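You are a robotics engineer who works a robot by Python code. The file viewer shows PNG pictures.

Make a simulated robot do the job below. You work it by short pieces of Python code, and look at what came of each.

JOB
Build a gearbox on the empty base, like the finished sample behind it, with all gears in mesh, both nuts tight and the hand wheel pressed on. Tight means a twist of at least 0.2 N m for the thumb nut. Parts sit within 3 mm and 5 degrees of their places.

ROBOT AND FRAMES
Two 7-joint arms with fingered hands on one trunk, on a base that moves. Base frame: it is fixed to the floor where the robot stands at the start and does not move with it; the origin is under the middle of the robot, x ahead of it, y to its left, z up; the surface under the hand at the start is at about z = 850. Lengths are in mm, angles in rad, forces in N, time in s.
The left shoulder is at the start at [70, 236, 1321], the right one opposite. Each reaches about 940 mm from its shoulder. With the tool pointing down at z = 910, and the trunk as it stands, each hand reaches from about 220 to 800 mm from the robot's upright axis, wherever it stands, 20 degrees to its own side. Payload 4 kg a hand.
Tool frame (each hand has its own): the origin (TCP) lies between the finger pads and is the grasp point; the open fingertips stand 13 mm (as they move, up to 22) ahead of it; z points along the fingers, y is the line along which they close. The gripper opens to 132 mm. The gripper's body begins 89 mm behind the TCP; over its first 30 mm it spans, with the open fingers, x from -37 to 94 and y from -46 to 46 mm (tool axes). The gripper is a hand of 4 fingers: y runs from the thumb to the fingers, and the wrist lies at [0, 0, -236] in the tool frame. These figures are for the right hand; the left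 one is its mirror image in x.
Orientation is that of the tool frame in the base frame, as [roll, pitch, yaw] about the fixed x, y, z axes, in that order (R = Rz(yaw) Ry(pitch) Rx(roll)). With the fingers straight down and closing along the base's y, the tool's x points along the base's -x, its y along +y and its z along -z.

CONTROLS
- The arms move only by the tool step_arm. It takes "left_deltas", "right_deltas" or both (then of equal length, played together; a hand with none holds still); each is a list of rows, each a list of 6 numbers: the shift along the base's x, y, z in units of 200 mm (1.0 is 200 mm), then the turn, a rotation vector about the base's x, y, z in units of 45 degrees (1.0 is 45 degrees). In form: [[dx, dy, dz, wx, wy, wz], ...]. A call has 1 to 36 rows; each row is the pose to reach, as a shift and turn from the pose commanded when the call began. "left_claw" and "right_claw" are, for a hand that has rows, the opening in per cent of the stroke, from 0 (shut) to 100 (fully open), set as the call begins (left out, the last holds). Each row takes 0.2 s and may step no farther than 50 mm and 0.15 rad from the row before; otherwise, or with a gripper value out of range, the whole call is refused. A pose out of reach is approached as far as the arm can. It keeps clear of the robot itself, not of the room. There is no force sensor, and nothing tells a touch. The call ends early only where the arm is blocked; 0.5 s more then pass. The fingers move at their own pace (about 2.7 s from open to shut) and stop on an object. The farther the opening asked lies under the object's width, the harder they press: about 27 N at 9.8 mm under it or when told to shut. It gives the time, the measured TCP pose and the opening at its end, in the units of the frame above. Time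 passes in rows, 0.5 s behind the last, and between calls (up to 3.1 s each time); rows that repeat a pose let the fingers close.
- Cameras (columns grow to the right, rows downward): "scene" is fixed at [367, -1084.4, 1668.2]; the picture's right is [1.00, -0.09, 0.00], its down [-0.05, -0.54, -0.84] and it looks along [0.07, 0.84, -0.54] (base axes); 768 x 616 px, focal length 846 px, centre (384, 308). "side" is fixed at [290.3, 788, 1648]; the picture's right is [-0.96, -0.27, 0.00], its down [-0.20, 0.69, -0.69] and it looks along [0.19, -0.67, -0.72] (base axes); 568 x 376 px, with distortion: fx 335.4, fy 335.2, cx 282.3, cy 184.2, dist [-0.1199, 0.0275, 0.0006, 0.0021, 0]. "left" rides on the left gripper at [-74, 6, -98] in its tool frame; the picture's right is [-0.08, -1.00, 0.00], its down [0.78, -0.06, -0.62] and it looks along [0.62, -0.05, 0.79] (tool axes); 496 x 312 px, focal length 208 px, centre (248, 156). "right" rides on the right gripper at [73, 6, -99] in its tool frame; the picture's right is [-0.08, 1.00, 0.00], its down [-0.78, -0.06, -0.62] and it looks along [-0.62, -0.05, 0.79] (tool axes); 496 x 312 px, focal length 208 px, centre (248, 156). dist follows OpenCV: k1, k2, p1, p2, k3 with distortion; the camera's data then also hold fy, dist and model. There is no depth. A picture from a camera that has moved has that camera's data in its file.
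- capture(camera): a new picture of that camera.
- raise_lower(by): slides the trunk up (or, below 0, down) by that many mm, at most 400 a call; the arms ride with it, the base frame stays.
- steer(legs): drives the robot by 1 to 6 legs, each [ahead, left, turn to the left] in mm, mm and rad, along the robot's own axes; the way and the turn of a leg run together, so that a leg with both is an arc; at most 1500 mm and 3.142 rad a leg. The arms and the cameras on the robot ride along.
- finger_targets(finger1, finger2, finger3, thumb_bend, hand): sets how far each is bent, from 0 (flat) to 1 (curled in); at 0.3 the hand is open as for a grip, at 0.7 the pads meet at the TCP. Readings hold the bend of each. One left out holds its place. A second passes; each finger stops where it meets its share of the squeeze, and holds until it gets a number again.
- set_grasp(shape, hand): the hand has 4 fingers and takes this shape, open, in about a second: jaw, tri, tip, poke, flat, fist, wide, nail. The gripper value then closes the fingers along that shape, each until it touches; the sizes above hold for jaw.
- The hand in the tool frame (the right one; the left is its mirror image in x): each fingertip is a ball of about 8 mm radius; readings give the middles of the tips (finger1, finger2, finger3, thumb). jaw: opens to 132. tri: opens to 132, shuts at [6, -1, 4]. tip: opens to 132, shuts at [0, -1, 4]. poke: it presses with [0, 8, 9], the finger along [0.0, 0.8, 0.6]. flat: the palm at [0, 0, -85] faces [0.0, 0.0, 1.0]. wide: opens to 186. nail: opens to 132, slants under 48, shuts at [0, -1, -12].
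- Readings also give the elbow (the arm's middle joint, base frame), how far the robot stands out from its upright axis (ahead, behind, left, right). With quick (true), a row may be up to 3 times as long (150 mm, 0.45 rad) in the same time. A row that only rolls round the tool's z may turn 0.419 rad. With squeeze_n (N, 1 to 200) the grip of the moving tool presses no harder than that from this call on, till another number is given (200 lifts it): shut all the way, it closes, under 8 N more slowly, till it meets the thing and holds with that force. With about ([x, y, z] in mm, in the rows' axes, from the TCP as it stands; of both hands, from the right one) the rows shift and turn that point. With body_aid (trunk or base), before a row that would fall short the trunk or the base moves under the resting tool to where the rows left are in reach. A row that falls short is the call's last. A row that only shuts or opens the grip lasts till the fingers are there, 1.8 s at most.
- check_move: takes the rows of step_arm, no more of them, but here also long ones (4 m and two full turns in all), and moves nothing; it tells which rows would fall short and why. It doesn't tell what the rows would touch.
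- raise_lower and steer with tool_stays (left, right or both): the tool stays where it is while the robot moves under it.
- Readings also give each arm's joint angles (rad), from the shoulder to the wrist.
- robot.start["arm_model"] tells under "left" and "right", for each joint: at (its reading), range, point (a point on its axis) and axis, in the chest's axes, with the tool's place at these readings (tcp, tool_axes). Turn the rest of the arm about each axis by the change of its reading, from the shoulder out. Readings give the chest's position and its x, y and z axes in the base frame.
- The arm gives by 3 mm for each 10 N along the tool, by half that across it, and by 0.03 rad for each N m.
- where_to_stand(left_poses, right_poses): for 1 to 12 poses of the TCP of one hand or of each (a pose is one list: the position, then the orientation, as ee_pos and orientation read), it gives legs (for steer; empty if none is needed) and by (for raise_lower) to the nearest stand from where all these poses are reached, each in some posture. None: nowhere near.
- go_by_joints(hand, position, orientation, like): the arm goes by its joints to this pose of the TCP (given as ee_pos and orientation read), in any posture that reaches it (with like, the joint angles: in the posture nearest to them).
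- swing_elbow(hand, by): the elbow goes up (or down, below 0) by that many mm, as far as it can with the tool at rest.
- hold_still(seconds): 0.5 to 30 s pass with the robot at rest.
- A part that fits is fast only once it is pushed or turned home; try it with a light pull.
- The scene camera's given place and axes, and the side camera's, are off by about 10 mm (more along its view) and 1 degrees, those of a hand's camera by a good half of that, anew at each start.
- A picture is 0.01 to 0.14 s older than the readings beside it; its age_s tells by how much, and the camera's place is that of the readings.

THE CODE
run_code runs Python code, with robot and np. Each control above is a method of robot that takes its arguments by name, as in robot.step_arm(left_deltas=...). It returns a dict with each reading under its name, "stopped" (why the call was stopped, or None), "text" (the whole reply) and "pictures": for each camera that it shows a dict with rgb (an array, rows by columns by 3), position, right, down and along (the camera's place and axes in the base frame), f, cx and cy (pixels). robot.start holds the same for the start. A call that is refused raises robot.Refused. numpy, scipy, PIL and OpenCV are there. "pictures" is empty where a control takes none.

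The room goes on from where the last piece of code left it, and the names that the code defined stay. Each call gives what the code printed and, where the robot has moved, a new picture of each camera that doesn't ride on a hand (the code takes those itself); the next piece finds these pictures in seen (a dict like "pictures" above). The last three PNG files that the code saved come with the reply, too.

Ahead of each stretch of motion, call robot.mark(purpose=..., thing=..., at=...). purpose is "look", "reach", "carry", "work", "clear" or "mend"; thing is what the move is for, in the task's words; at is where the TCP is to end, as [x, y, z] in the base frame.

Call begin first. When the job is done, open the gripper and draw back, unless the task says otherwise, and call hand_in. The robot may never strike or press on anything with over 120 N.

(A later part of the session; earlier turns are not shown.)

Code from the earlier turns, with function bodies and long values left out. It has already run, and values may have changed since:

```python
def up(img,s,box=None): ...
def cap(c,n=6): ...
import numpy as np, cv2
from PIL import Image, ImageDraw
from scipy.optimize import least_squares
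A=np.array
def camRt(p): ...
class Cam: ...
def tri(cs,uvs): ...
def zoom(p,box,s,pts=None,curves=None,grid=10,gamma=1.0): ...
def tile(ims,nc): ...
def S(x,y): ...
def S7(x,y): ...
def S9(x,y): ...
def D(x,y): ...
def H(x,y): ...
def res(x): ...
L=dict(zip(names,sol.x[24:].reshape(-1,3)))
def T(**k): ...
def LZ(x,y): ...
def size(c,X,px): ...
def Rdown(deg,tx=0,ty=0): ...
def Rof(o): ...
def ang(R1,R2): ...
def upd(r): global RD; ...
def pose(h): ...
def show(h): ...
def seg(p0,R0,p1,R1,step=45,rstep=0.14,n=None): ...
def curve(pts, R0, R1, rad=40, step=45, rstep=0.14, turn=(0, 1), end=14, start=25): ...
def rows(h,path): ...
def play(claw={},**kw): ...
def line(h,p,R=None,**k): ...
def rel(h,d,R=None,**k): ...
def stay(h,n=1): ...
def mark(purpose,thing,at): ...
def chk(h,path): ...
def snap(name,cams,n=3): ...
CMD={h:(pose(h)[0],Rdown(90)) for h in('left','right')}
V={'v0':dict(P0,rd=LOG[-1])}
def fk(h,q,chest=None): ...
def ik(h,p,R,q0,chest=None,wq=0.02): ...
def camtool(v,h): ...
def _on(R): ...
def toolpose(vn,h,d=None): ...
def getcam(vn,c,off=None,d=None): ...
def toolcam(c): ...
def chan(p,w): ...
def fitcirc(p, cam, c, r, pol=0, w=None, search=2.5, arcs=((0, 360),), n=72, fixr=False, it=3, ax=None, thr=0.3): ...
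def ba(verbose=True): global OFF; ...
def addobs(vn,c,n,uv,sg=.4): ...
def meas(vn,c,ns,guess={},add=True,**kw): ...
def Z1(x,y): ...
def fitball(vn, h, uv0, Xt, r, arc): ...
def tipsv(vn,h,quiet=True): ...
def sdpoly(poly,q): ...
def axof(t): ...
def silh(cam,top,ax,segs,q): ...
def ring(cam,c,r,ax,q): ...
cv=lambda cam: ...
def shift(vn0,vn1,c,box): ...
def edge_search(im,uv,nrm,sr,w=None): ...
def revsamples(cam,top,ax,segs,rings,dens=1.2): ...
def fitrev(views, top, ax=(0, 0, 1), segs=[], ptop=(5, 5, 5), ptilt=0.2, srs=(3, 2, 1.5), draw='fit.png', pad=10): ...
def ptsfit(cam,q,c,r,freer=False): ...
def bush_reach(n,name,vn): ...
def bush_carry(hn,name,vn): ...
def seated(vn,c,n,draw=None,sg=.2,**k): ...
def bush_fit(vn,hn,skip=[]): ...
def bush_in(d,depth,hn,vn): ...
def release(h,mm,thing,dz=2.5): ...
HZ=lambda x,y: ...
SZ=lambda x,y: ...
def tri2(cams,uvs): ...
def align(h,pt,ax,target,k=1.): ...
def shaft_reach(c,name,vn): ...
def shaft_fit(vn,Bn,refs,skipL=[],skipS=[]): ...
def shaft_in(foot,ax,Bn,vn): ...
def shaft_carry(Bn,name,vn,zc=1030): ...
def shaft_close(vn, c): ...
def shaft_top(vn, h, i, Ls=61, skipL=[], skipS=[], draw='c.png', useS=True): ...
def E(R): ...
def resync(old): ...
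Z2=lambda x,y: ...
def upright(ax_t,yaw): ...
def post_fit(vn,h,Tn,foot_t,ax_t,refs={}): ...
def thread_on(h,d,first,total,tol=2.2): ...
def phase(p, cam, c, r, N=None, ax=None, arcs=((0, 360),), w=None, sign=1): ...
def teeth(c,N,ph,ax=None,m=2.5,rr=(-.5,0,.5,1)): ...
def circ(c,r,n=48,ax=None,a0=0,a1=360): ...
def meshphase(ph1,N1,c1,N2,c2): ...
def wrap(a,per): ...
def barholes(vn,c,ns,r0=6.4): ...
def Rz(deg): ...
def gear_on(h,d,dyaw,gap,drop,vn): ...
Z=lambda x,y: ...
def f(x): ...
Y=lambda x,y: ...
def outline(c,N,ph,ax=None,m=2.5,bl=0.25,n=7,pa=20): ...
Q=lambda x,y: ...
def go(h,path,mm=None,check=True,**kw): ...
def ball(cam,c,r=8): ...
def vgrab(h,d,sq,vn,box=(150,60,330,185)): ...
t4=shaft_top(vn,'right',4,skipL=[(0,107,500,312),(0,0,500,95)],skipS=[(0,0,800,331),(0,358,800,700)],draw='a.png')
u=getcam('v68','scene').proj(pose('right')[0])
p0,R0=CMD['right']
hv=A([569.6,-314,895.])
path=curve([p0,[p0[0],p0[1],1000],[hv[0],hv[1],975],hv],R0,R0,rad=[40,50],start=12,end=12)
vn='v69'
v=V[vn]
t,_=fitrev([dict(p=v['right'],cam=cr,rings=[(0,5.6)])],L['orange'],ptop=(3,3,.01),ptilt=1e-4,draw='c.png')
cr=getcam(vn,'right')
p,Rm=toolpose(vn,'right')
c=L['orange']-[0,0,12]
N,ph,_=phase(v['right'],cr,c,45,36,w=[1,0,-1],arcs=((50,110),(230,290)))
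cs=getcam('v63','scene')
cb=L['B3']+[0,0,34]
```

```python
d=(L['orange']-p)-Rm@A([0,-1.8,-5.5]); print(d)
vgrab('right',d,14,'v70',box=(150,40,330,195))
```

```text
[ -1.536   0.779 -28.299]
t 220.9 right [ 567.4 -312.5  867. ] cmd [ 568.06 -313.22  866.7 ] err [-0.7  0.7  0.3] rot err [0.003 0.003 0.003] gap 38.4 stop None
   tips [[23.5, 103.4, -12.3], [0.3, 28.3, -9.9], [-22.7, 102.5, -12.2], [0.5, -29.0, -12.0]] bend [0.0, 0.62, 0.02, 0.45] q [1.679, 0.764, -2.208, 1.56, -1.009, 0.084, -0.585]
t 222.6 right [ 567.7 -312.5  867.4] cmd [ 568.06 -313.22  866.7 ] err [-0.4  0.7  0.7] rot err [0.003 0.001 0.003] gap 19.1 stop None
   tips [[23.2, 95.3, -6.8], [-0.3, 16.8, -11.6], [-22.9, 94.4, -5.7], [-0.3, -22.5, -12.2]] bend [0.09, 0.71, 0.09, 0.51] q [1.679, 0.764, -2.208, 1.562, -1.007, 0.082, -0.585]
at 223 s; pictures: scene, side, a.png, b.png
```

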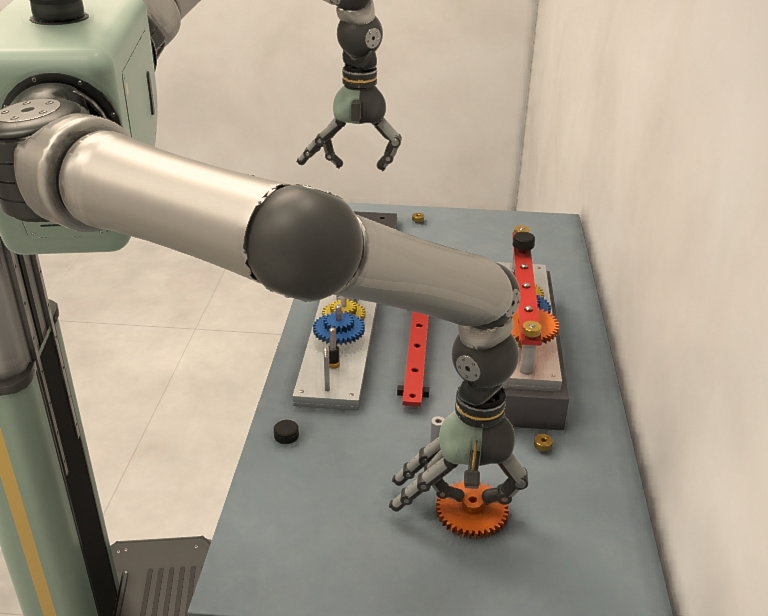

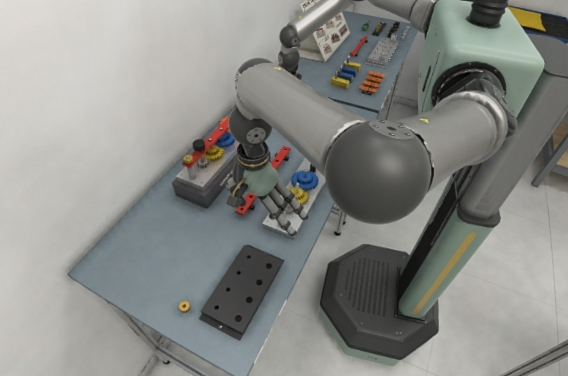

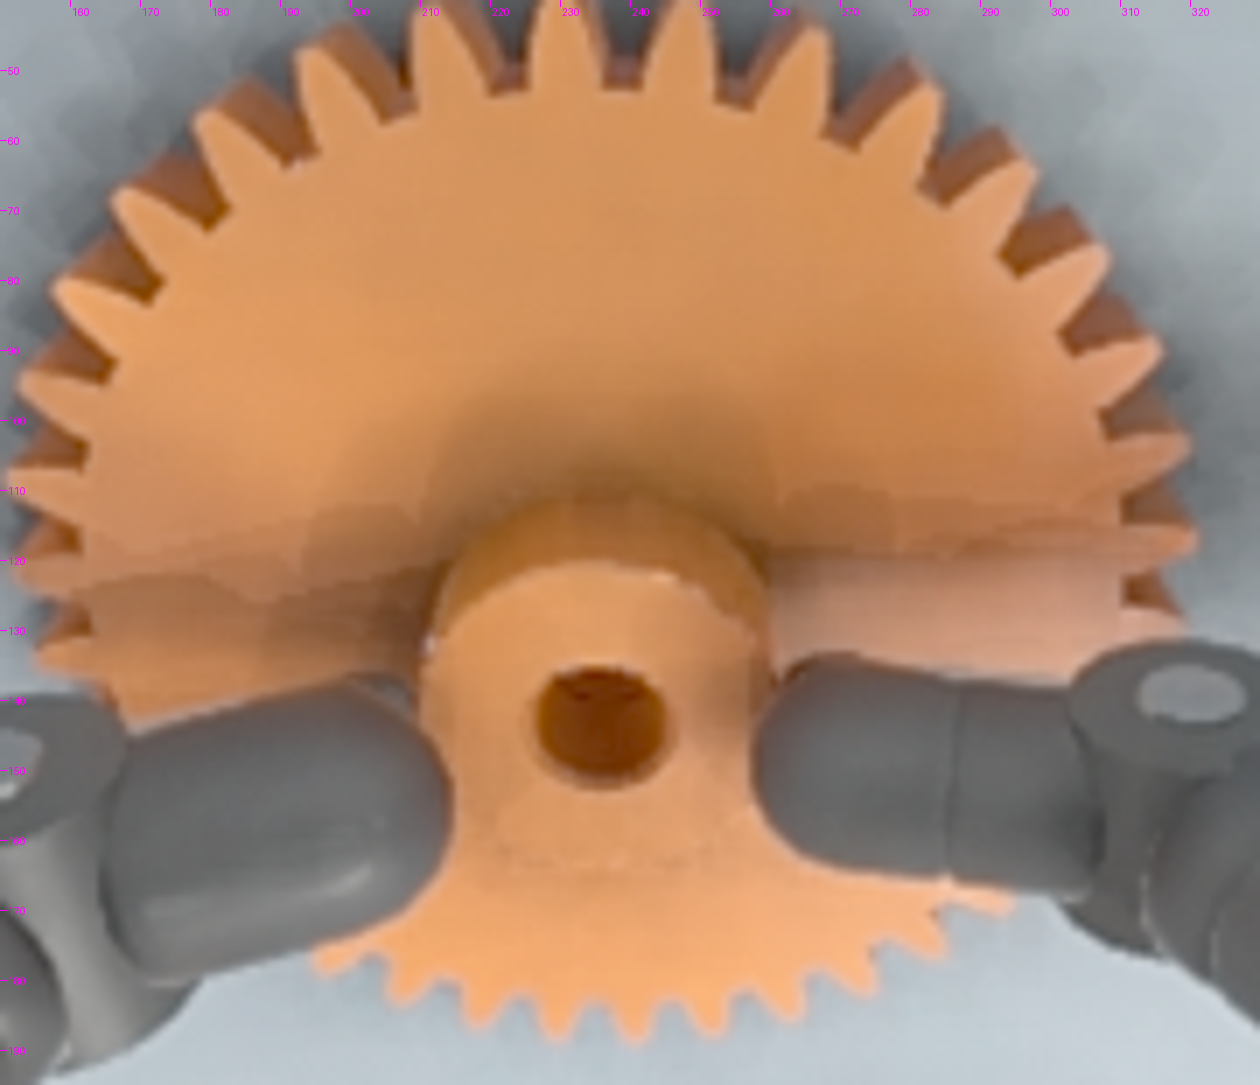

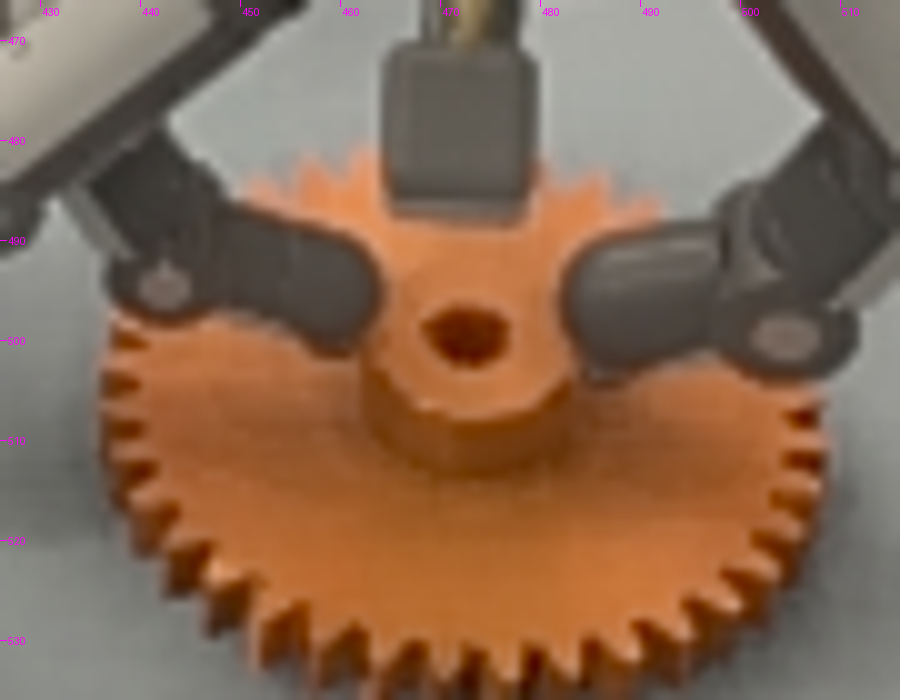

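```python
def gearfit(views,top,ph,N,dz,ax=(0,0,1),ptop=(2,2,2),ptilt=.05,pph=2.,srs=(2.5,1.5,1.2),draw='c.png',bore=5.6,box=None,s=6):
    # the tooth outline lies dz under the top face; views: p, cam, skip boxes, dark
    x0=np.r_[top,ax[0]/ax[2],ax[1]/ax[2],ph]; x=x0.copy(); n=7
    def pts(x):
        a=axof(x[3:5]); O=outline(x[:3]-a*dz,N,x[5],a,n=n).reshape(-1,n,3); return O
    for sr in srs:
        M=[]
        for v in views:
            im=v['p']['f32']; U=v['cam'].proj(pts(x)); tg=np.gradient(U,axis=1); nr=np.stack([tg[...,1],-tg[...,0]],-1); nr/=np.linalg.norm(nr,axis=-1,keepdims=True)
            idx=np.zeros(U.shape[:2],bool); idx[:,2:6]=True; q=U[idx]; nn=nr[idx]; e,ok,gm=edge_search(im,q,nn,sr*v.get('k',1),v.get('w'))
            ok&=(q[:,0]>2)&(q[:,1]>2)&(q[:,0]<im.shape[1]-2)&(q[:,1]<im.shape[0]-2)
            inb=lambda b:(q[:,0]>b[0])&(q[:,1]>b[1])&(q[:,0]<b[2])&(q[:,1]<b[3])
            for b in v.get('skip',[]): ok&=~inb(b)
            eb=None
            if v.get('bore'):
                (_,qb,nb),=revsamples(v['cam'],x[:3],axof(x[3:5]),[],[(0,v['bore'])]); eb,okb,_=edge_search(im,qb,nb,sr*v.get('k',1)); eb=eb[okb]
            M.append((v,idx,ok,e,nn,eb))
        def f(x):
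            O=pts(x); o=[]
            for v,idx,ok,e,nn,eb in M:
                o.append((((v['cam'].proj(O[idx])-e)*nn).sum(1))[ok]/.4)
                if eb is not None: o.append(ring(v['cam'],x[:3],v['bore'],axof(x[3:5]),eb)/.4)
            return np.concatenate(o)
        def g(x):
            r=f(x); return np.r_[np.sign(r)*np.sqrt(np.log1p(r*r))*.7,(x-x0)/np.r_[ptop,ptilt,ptilt,pph]]
        so=least_squares(g,x,x_scale=[1,1,1,.03,.03,1]); x=so.x
    sd=np.sqrt(np.diag(np.linalg.inv(so.jac.T@so.jac))); ims=[]
    if draw:
        for v,idx,ok,e,nn,eb in M:
            U=v['cam'].proj(pts(x).reshape(-1,3)); lo=U.min(0)-6; hi=U.max(0)+6; s=min(750/(hi[0]-lo[0]),800/(hi[1]-lo[1])); box=[int(round(t)) for t in(*lo,*hi)]
            im=zoom(v['p'],box,s,curves=[U],gamma=.8); d=ImageDraw.Draw(im)
            for X,Y in (e[ok]-box[:2])*s: d.ellipse([X-1,Y-1,X+1,Y+1],fill=(0,0,255))
            ims.append(im)
        tile(ims,len(ims)).save(draw)
    print('gear top',x[:3].round(2),'tilt',x[3:5].round(3),'ph',x[5].round(2),'sd',sd.round(3),'mad',(np.median(np.abs(f(x)))*.4).round(2))
    return x[:3],axof(x[3:5]),x[5]
vn='v70'; v=V[vn]; cr=getcam(vn,'right'); p,Rm=toolpose(vn,'right'); cs=getcam(vn,'scene')
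top,ax,ph=gearfit([dict(p=v['right'],cam=cr,bore=5.6,skip=[(0,134,200,176),(280,128,400,169)]),dict(p=v['scene'],cam=cs,bore=5.6,k=.6,skip=[(0,0,800,505)])],p+Rm@A([0,-2.6,-4.5]),6.1,36,12,draw='c.png')
top_t=Rm.T@(top-p); ax_t=Rm.T@ax; foot_t=top_t-22*ax_t; print(top_t,ax_t,foot_t)
p0,R0=CMD['right']; Rc=Rz(5.15-ph)@R0; hv=L['T4']+[0,0,7.5]-Rc@foot_t+[-.5,-.3,-.6]
mark('carry','orange gear',hv-[0,0,44])
path=curve([p0,p0+[0,0,100],[hv[0]+15,hv[1]-25,998],[hv[0],hv[1],995],hv],R0,Rc,rad=[45,14,14],start=8,end=8,step=40)
print(A([q for q,_ in path]).round(0).tolist())
go('right',path)
v=snap('v71',['right','scene'],4); cr=getcam('v71','right')
zoom(v['right'],(0,0,496,312),3,grid=20,pts=[cr.proj(L[n]) for n in('T4','T3','T2','T1','r5','r4','r3','r2','cNL','cFL')]).save('a.png')
u=cs.proj(hv); zoom(v['scene'],(u[0]-45,u[1]-30,u[0]+45,u[1]+50),10,gamma=.7).save('b.png')
```

```text
gear top [ 570.03 -313.3   871.39] tilt [ 0.002 -0.002] ph 6.48 sd [0.047 0.085 0.139 0.002 0.002 0.047] mad 0.12
[ 0.332 -2.427 -4.   ] [-0.002 -0.    -1.   ] [ 0.365 -2.419 18.   ]
[[568.0, -313.0, 878.0], [568.0, -313.0, 902.0], [567.0, -311.0, 940.0], [555.0, -288.0, 968.0], [536.0, -253.0, 973.0], [517.0, -218.0, 977.0], [499.0, -183.0, 981.0], [480.0, -148.0, 985.0], [461.0, -113.0, 989.0], [443.0, -78.0, 992.0], [424.0, -42.0, 996.0], [405.0, -9.0, 995.0], [401.0, -2.0, 975.0], [401.0, -2.0, 964.0]]
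t 226.7 right [401.2  -1.  963.2] cmd [400.54  -1.83 963.81] err [ 0.7  0.8 -0.6] rot err [ 0.001 -0.002  0.006] gap 17.6 stop None
   tips [[23.1, 85.1, 1.7], [0.7, 16.0, -10.0], [-22.7, 89.7, -1.6], [-0.3, -22.5, -12.2]] bend [0.18, 0.71, 0.15, 0.51] q [1.799, 0.188, -1.943, 2.082, -1.178, 0.037, 0.499]
at 227 s; pictures: scene, side, c.png, a.png, b.png
```

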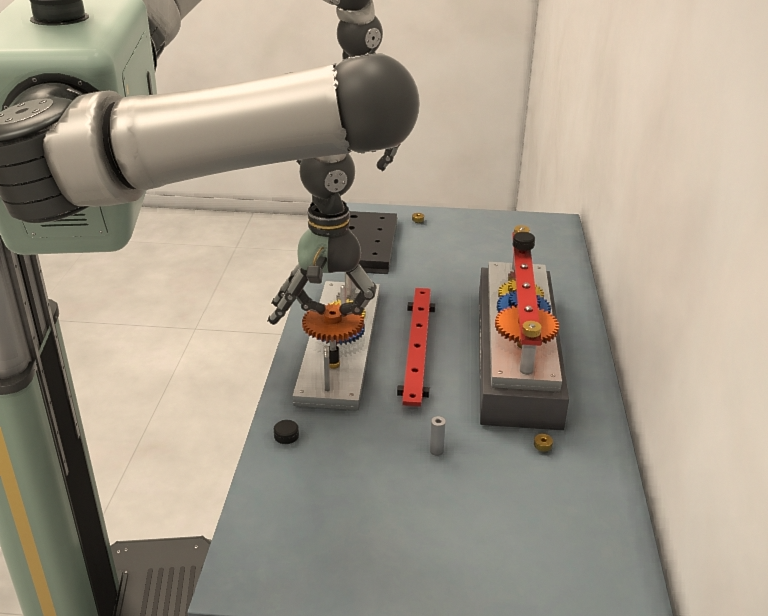

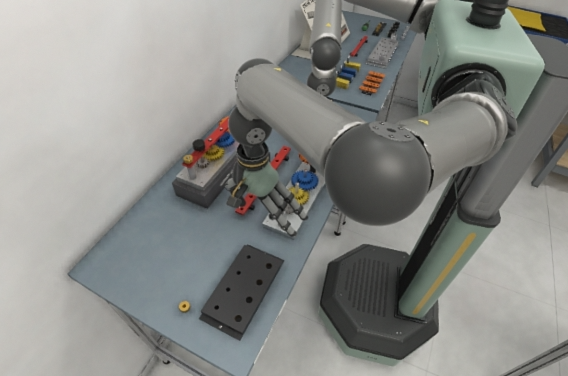

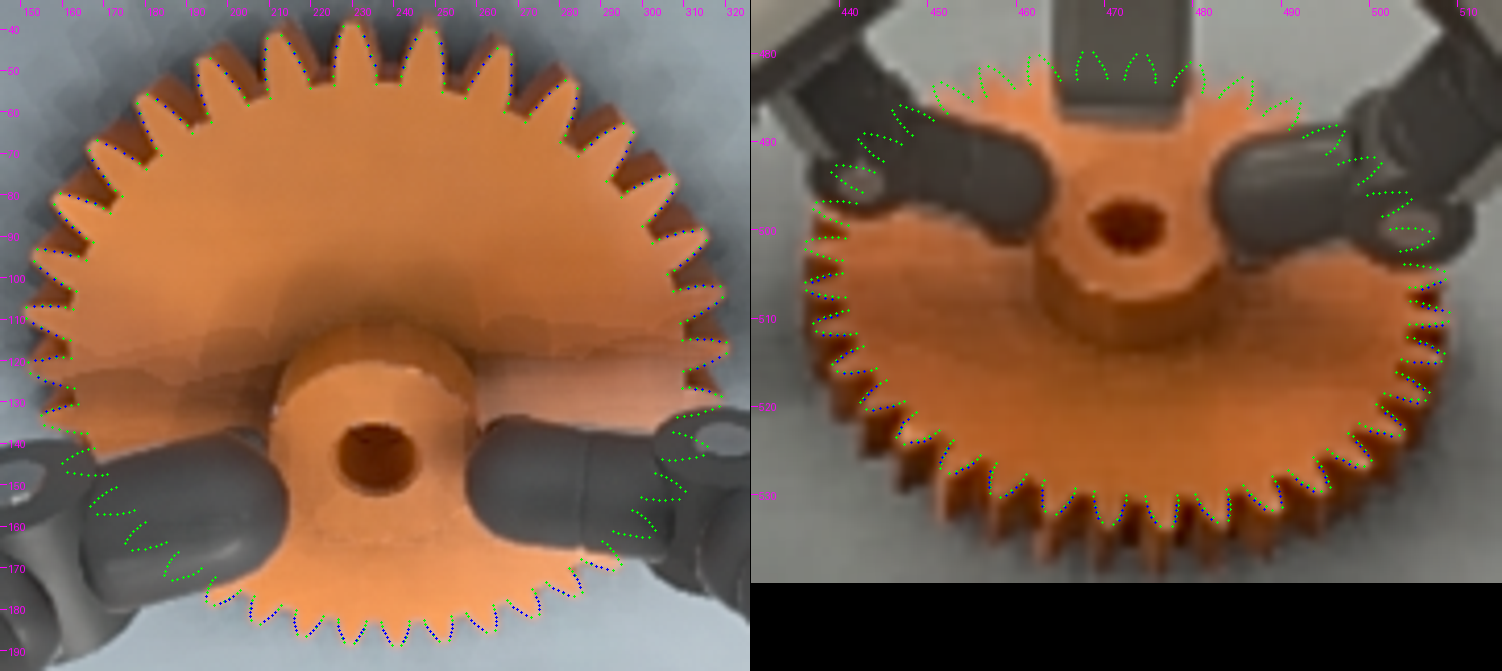

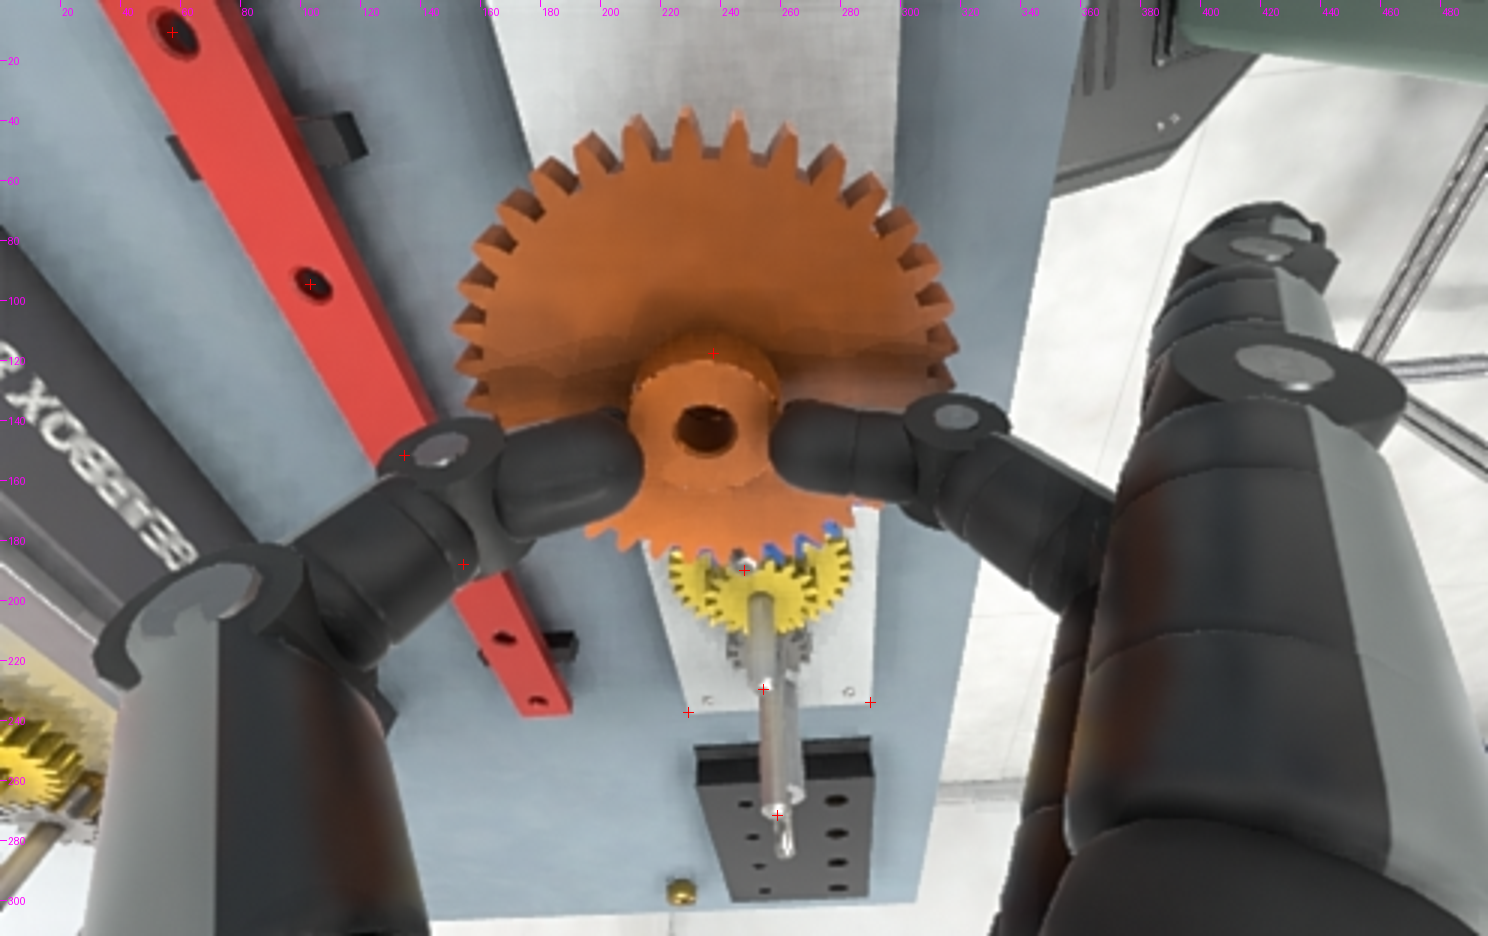

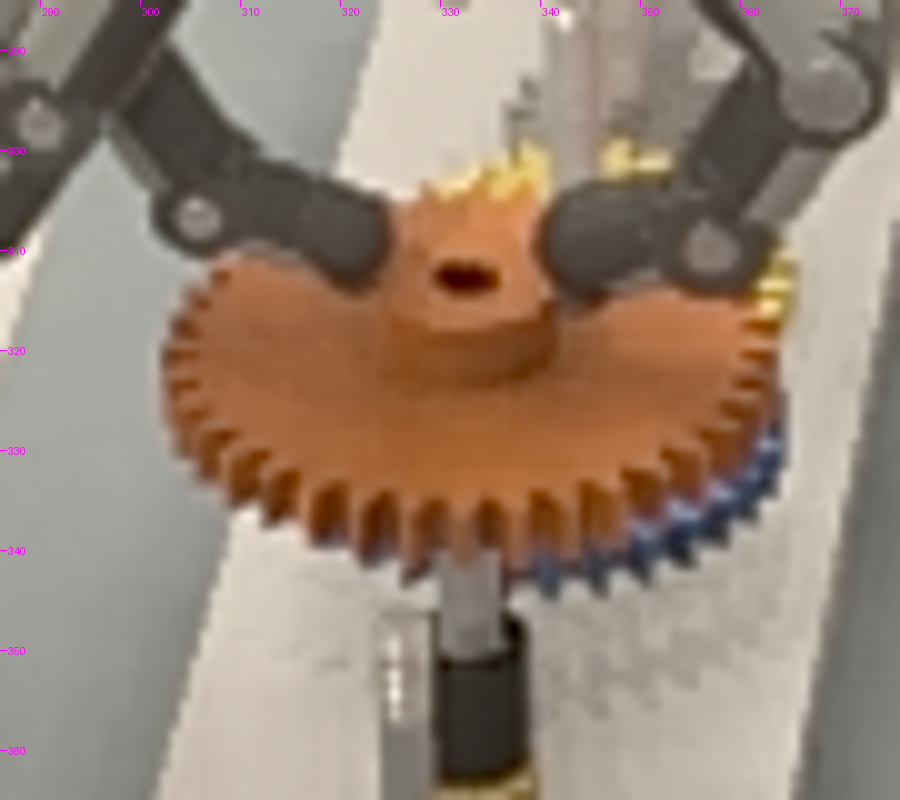

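```python
vn='v71'; v=V[vn]
for n,uv in dict(cFL=H(689,714),cNL=H(871,704),r1=H(504,638),r0=H(538,701),r5=H(175,33)).items(): addobs(vn,'right',n,uv,.4)
barholes(vn,'right',['r4']); sd=ba()
cr=getcam(vn,'right'); p,Rm=toolpose(vn,'right'); cs=getcam(vn,'scene')
top,ax,ph=gearfit([dict(p=v['right'],cam=cr,bore=5.6,skip=[(0,134,200,176),(280,128,400,169)]),dict(p=v['scene'],cam=cs,bore=5.6,k=.6,skip=[(0,0,800,317)])],p+Rm@top_t,5.15,36,12,draw='c.png')
foot=top-22*ax; print('in tool',Rm.T@(top-p),'foot-T4',foot-L['T4'],'foot-t4',foot-t4)
tb,ab,pb=gearfit([dict(p=V['v62']['left'],cam=getcam('v62','left'),skip=[(225,140,255,200)])],[414.5,62.7,911.7],17.6,18,0,ptop=(2,2,.01),ptilt=.02,draw='a.png')
print('need',meshphase(pb,18,L['B3'],36,L['B4']))
```

```text
r4 [94.7 87. ] 15.28 0.21 [ 2.54 -8.46  0.  ]
scene [ 3.98 -0.46 -6.36] [-0.     0.013 -0.004] sd [1.7 1.3 1.4]
side [-3.37 -2.3   9.4 ] [-0.007  0.011  0.005] sd [2.3 2.7 1.6]
left [ 4.06  7.04 -6.2 ] [-0.005 -0.001  0.009] sd [0.4 0.4 0.5]
right [3.51 6.61 8.28] [0.002 0.003 0.002] sd [0.4 0.4 0.4]
('v71', 'right') rms 0.25 bad [] d [ 0.02 -0.12  0.03] [-0.5 -0.3  0.4]
gear top [403.84  -1.9  967.05] tilt [-0.     0.007] ph 6.05 sd [0.047 0.074 0.117 0.002 0.002 0.05 ] mad 0.15
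in tool [ 0.215 -2.727 -3.821] foot-T4 [0.519 0.344 6.149] foot-t4 [0.882 0.566 6.699]
gear top [414.43  62.42 911.7 ] tilt [ 0.002 -0.004] ph 17.58 sd [0.071 0.063 0.01  0.007 0.007 0.211] mad 0.17
need 5.153994863066444
at 227 s; pictures: c.png, a.png
```

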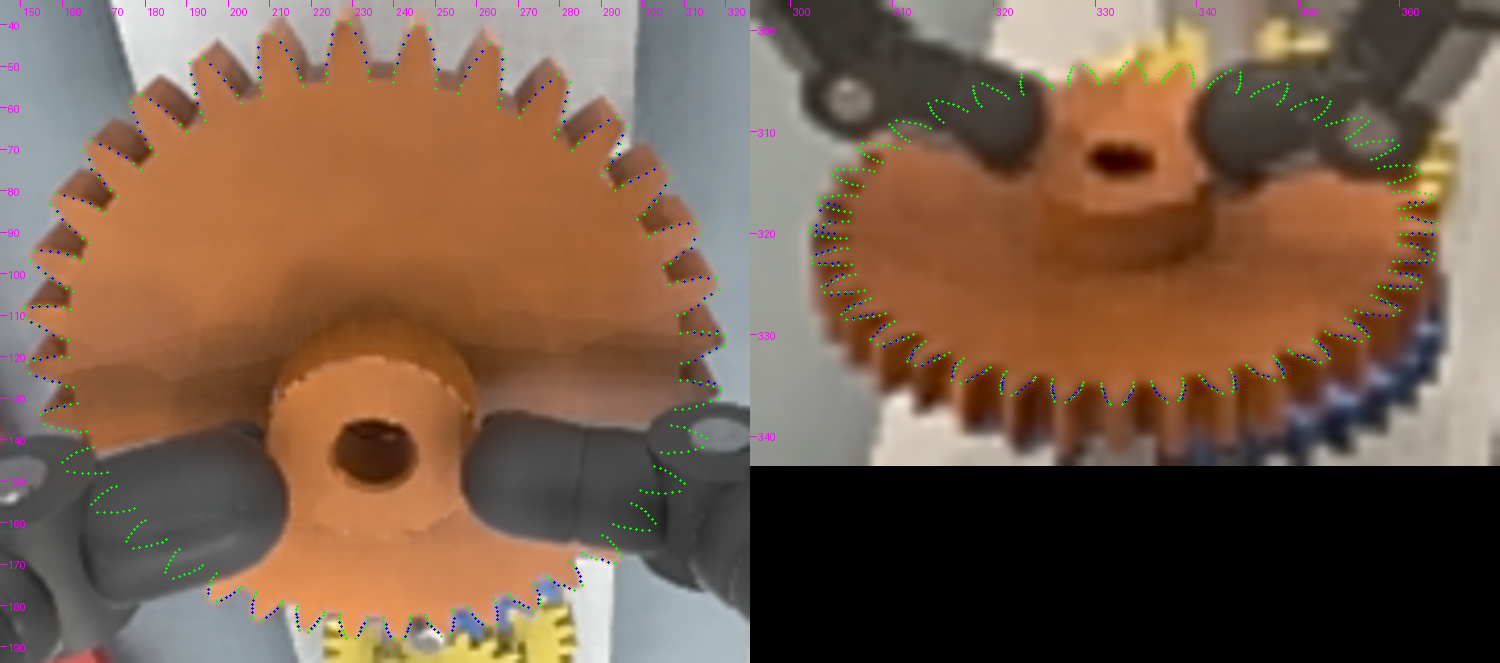

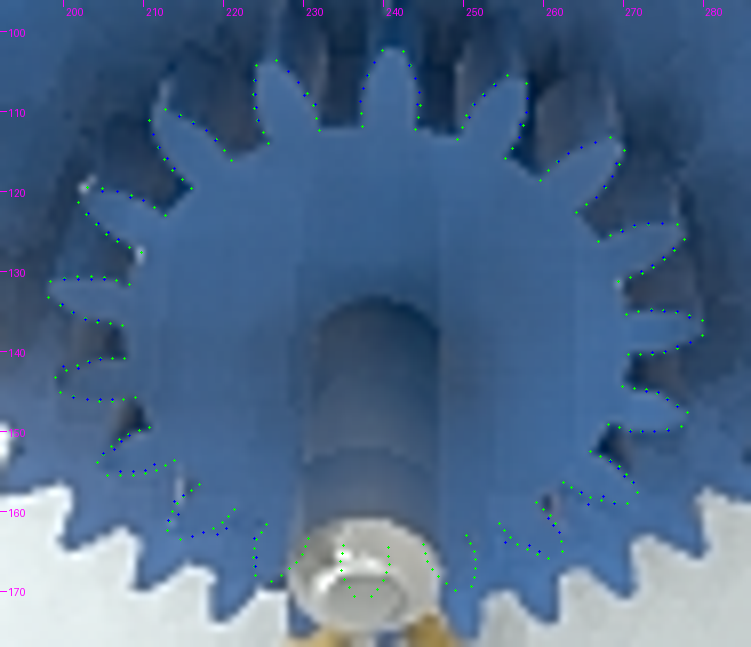

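```python
p0,R0=CMD['right']; R1=Rz(-.9)@R0; q=p0+[-.7,-.45,0]; e0=(pose('right')[0]-p0)[2]
mark('carry','orange gear',q-[0,0,43.5])
go('right',[(q-[0,0,z],R1) for z in(1.4,4.4,7.4,10.4,15.4)])
if (pose('right')[0]-CMD['right'][0])[2]-max(e0,0)<2.2:
    q2=q+[-.15,-.8,0]
    go('right',[(q2-[0,0,z],Rz(w)@R1) for z,w in((24,0),(30,0),(32.5,0),(34,.6),(35.5,-.6),(37,0),(38.5,0))])
v=snap('v72',['right','scene'],3); u=getcam('v72','scene').proj(pose('right')[0])
zoom(v['right'],(160,110,320,260),7,gamma=.7).save('a.png'); zoom(v['scene'],(u[0]-45,u[1]-35,u[0]+45,u[1]+35),10,gamma=.7).save('b.png')
```

```text
t 228.2 right [399.9  -3.9 948.9] cmd [399.84  -2.28 948.41] err [ 0.1 -1.6  0.5] rot err [-0.002  0.002  0.006] gap 17.6 stop None
   tips [[23.1, 85.1, 1.7], [0.8, 16.5, -10.9], [-22.7, 89.7, -1.6], [0.3, -23.2, -12.3]] bend [0.18, 0.71, 0.15, 0.51] q [1.768, 0.182, -1.963, 2.066, -1.169, 0.005, 0.503]
t 230.0 right [400.6  -3.1 926. ] cmd [399.69  -3.08 925.31] err [ 0.9 -0.   0.7] rot err [0.004 0.003 0.006] gap 17.6 stop None
   tips [[23.1, 85.1, 1.7], [0.8, 16.5, -10.9], [-22.7, 89.7, -1.6], [0.3, -23.2, -12.3]] bend [0.18, 0.71, 0.15, 0.51] q [1.721, 0.178, -1.997, 2.042, -1.145, -0.045, 0.478]
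at 230 s; pictures: scene, side, a.png, b.png
```

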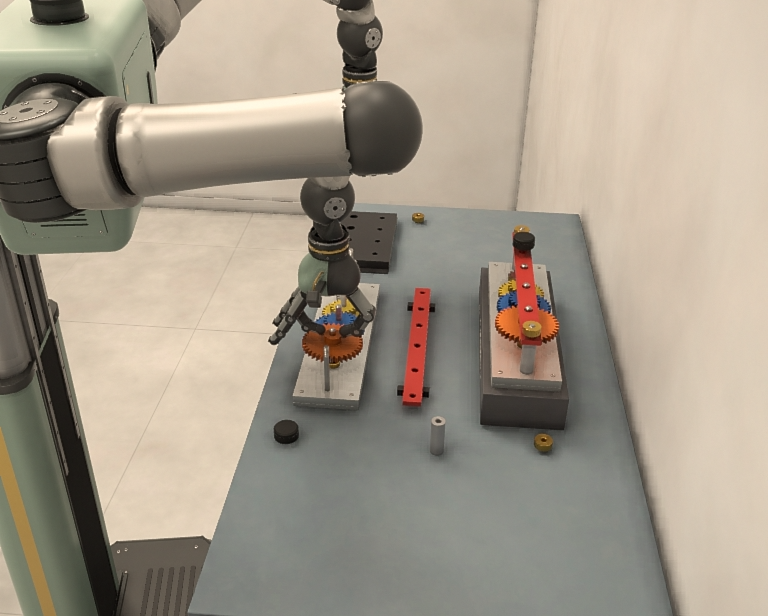

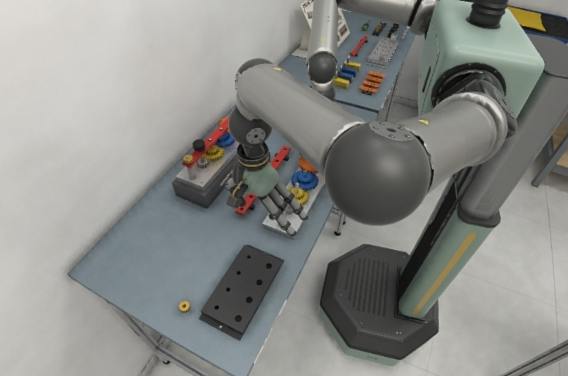

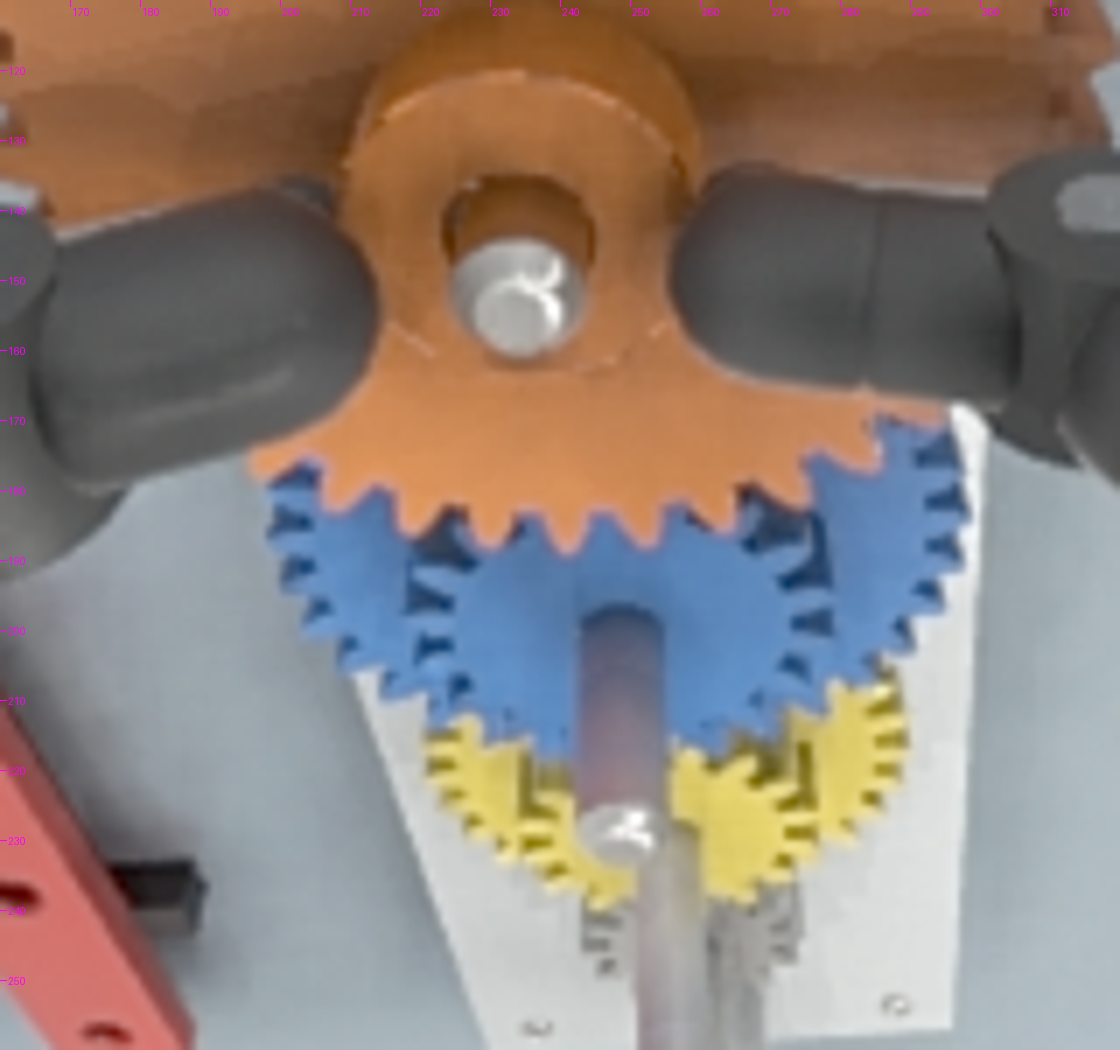

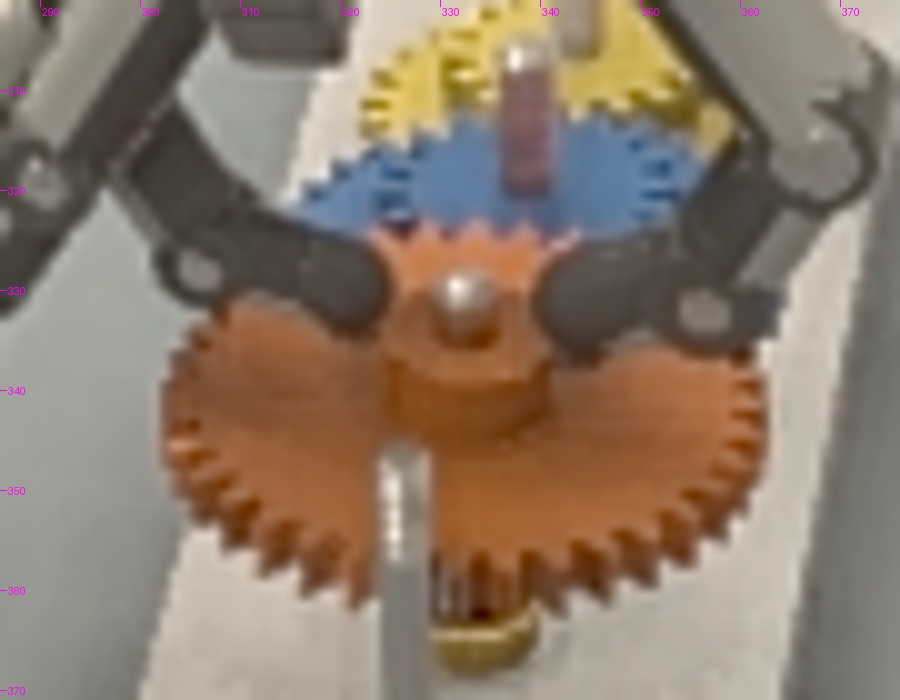

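```python
p0,R0=CMD['right']
go('right',[(p0+[0,.4,-z],R0) for z in(3,5.5,7)])
vn='v73'; v=snap(vn,['right','scene'],3); u=getcam(vn,'scene').proj(pose('right')[0]); cr=getcam(vn,'right'); p,Rm=toolpose(vn,'right'); cs=getcam(vn,'scene')
top,ax,ph=gearfit([dict(p=v['right'],cam=cr,skip=[(0,134,200,176),(280,128,400,169)]),dict(p=v['scene'],cam=cs,k=.6,skip=[(0,0,800,340),(322,300,331,400)])],p+Rm@A([.2,-2.9,-4]),5.15,36,12,draw='c.png')
zoom(v['right'],(160,110,320,260),7,gamma=.7).save('a.png')
```

```text
t 230.8 right [399.7  -2.9 919.7] cmd [399.69  -2.68 918.31] err [ 0.  -0.2  1.4] rot err [0.005 0.    0.006] gap 17.8 stop None
   tips [[23.1, 85.1, 1.7], [0.8, 16.5, -10.9], [-22.7, 89.7, -1.6], [0.3, -23.2, -12.3]] bend [0.18, 0.71, 0.15, 0.51] q [1.714, 0.169, -2.018, 2.032, -1.124, -0.059, 0.473]
gear top [402.7   -3.92 923.87] tilt [ 0.03  -0.002] ph 5.41 sd [0.053 0.084 0.134 0.002 0.002 0.05 ] mad 0.17
at 231 s; pictures: scene, side, c.png, a.png
```

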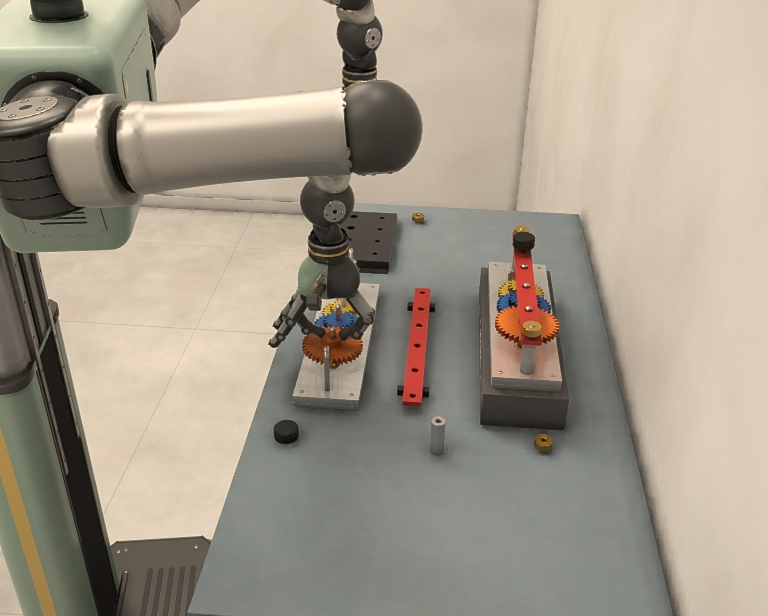

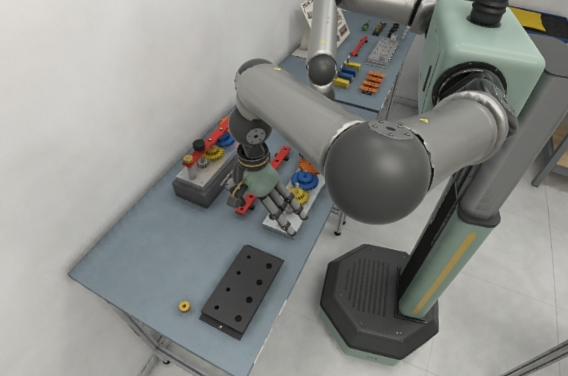

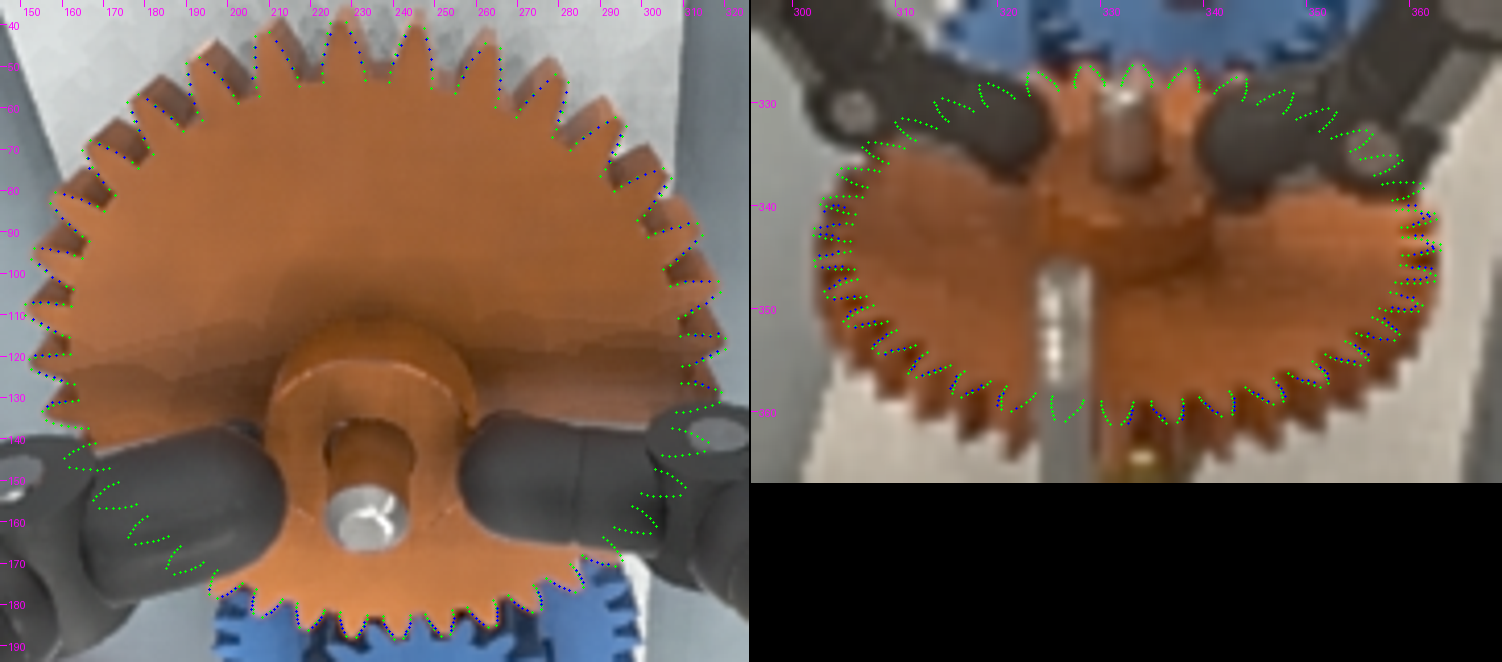

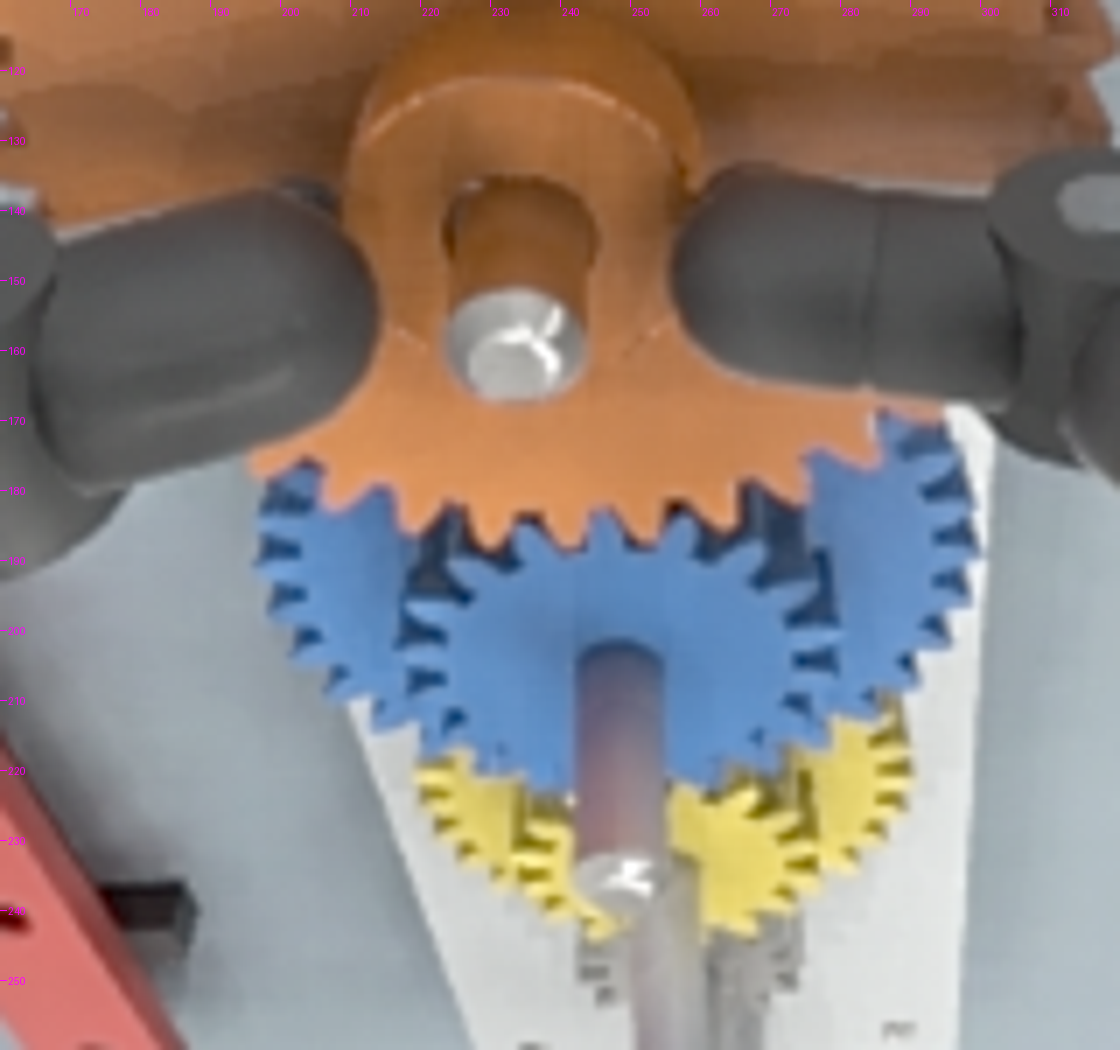

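```python
release('right',39,'orange gear',3.5)
p0,R0=CMD['right']; Rc=Rdown(168); hv=L['postR']-Rc@A([0,-2,0])+[0,0,16]; mark('reach','right post',hv-[0,0,38])
path=curve([p0,[p0[0],p0[1],995],[hv[0],hv[1],985],hv],R0,Rc,rad=[35,45],start=12,end=12)
print(A([q for q,_ in path]).round(0).tolist())
go('right',path)
v=snap('v74',['right','scene'],4); cr=getcam('v74','right')
zoom(v['right'],(0,0,496,312),3,grid=20,pts=[cr.proj(L[n]) for n in('postR','nutR','cNR','cFR','r5','r4','r3','wheel','smpC')]).save('a.png')
zoom(v['scene'],(285,260,395,420),6,gamma=.8).save('b.png')
```

```text
[[400.0, -3.0, 938.0], [400.0, -3.0, 968.0], [417.0, -26.0, 993.0], [441.0, -60.0, 992.0], [466.0, -94.0, 990.0], [490.0, -128.0, 988.0], [515.0, -161.0, 987.0], [535.0, -190.0, 966.0], [539.0, -194.0, 937.0], [539.0, -194.0, 921.0]]
t 234.6 right [ 536.8 -194.7  921.6] cmd [ 538.74 -194.05  921.14] err [-1.9 -0.6  0.5] rot err [-0.001 -0.     0.006] gap 37.7 stop None
   tips [[22.6, 103.3, -12.5], [-0.1, 27.1, -10.2], [-22.8, 102.5, -13.4], [-0.7, -29.1, -11.6]] bend [0.01, 0.63, 0.0, 0.44] q [1.787, 0.607, -2.162, 1.792, -1.077, 0.072, -0.215]
at 235 s; pictures: scene, side, a.png, b.png
```

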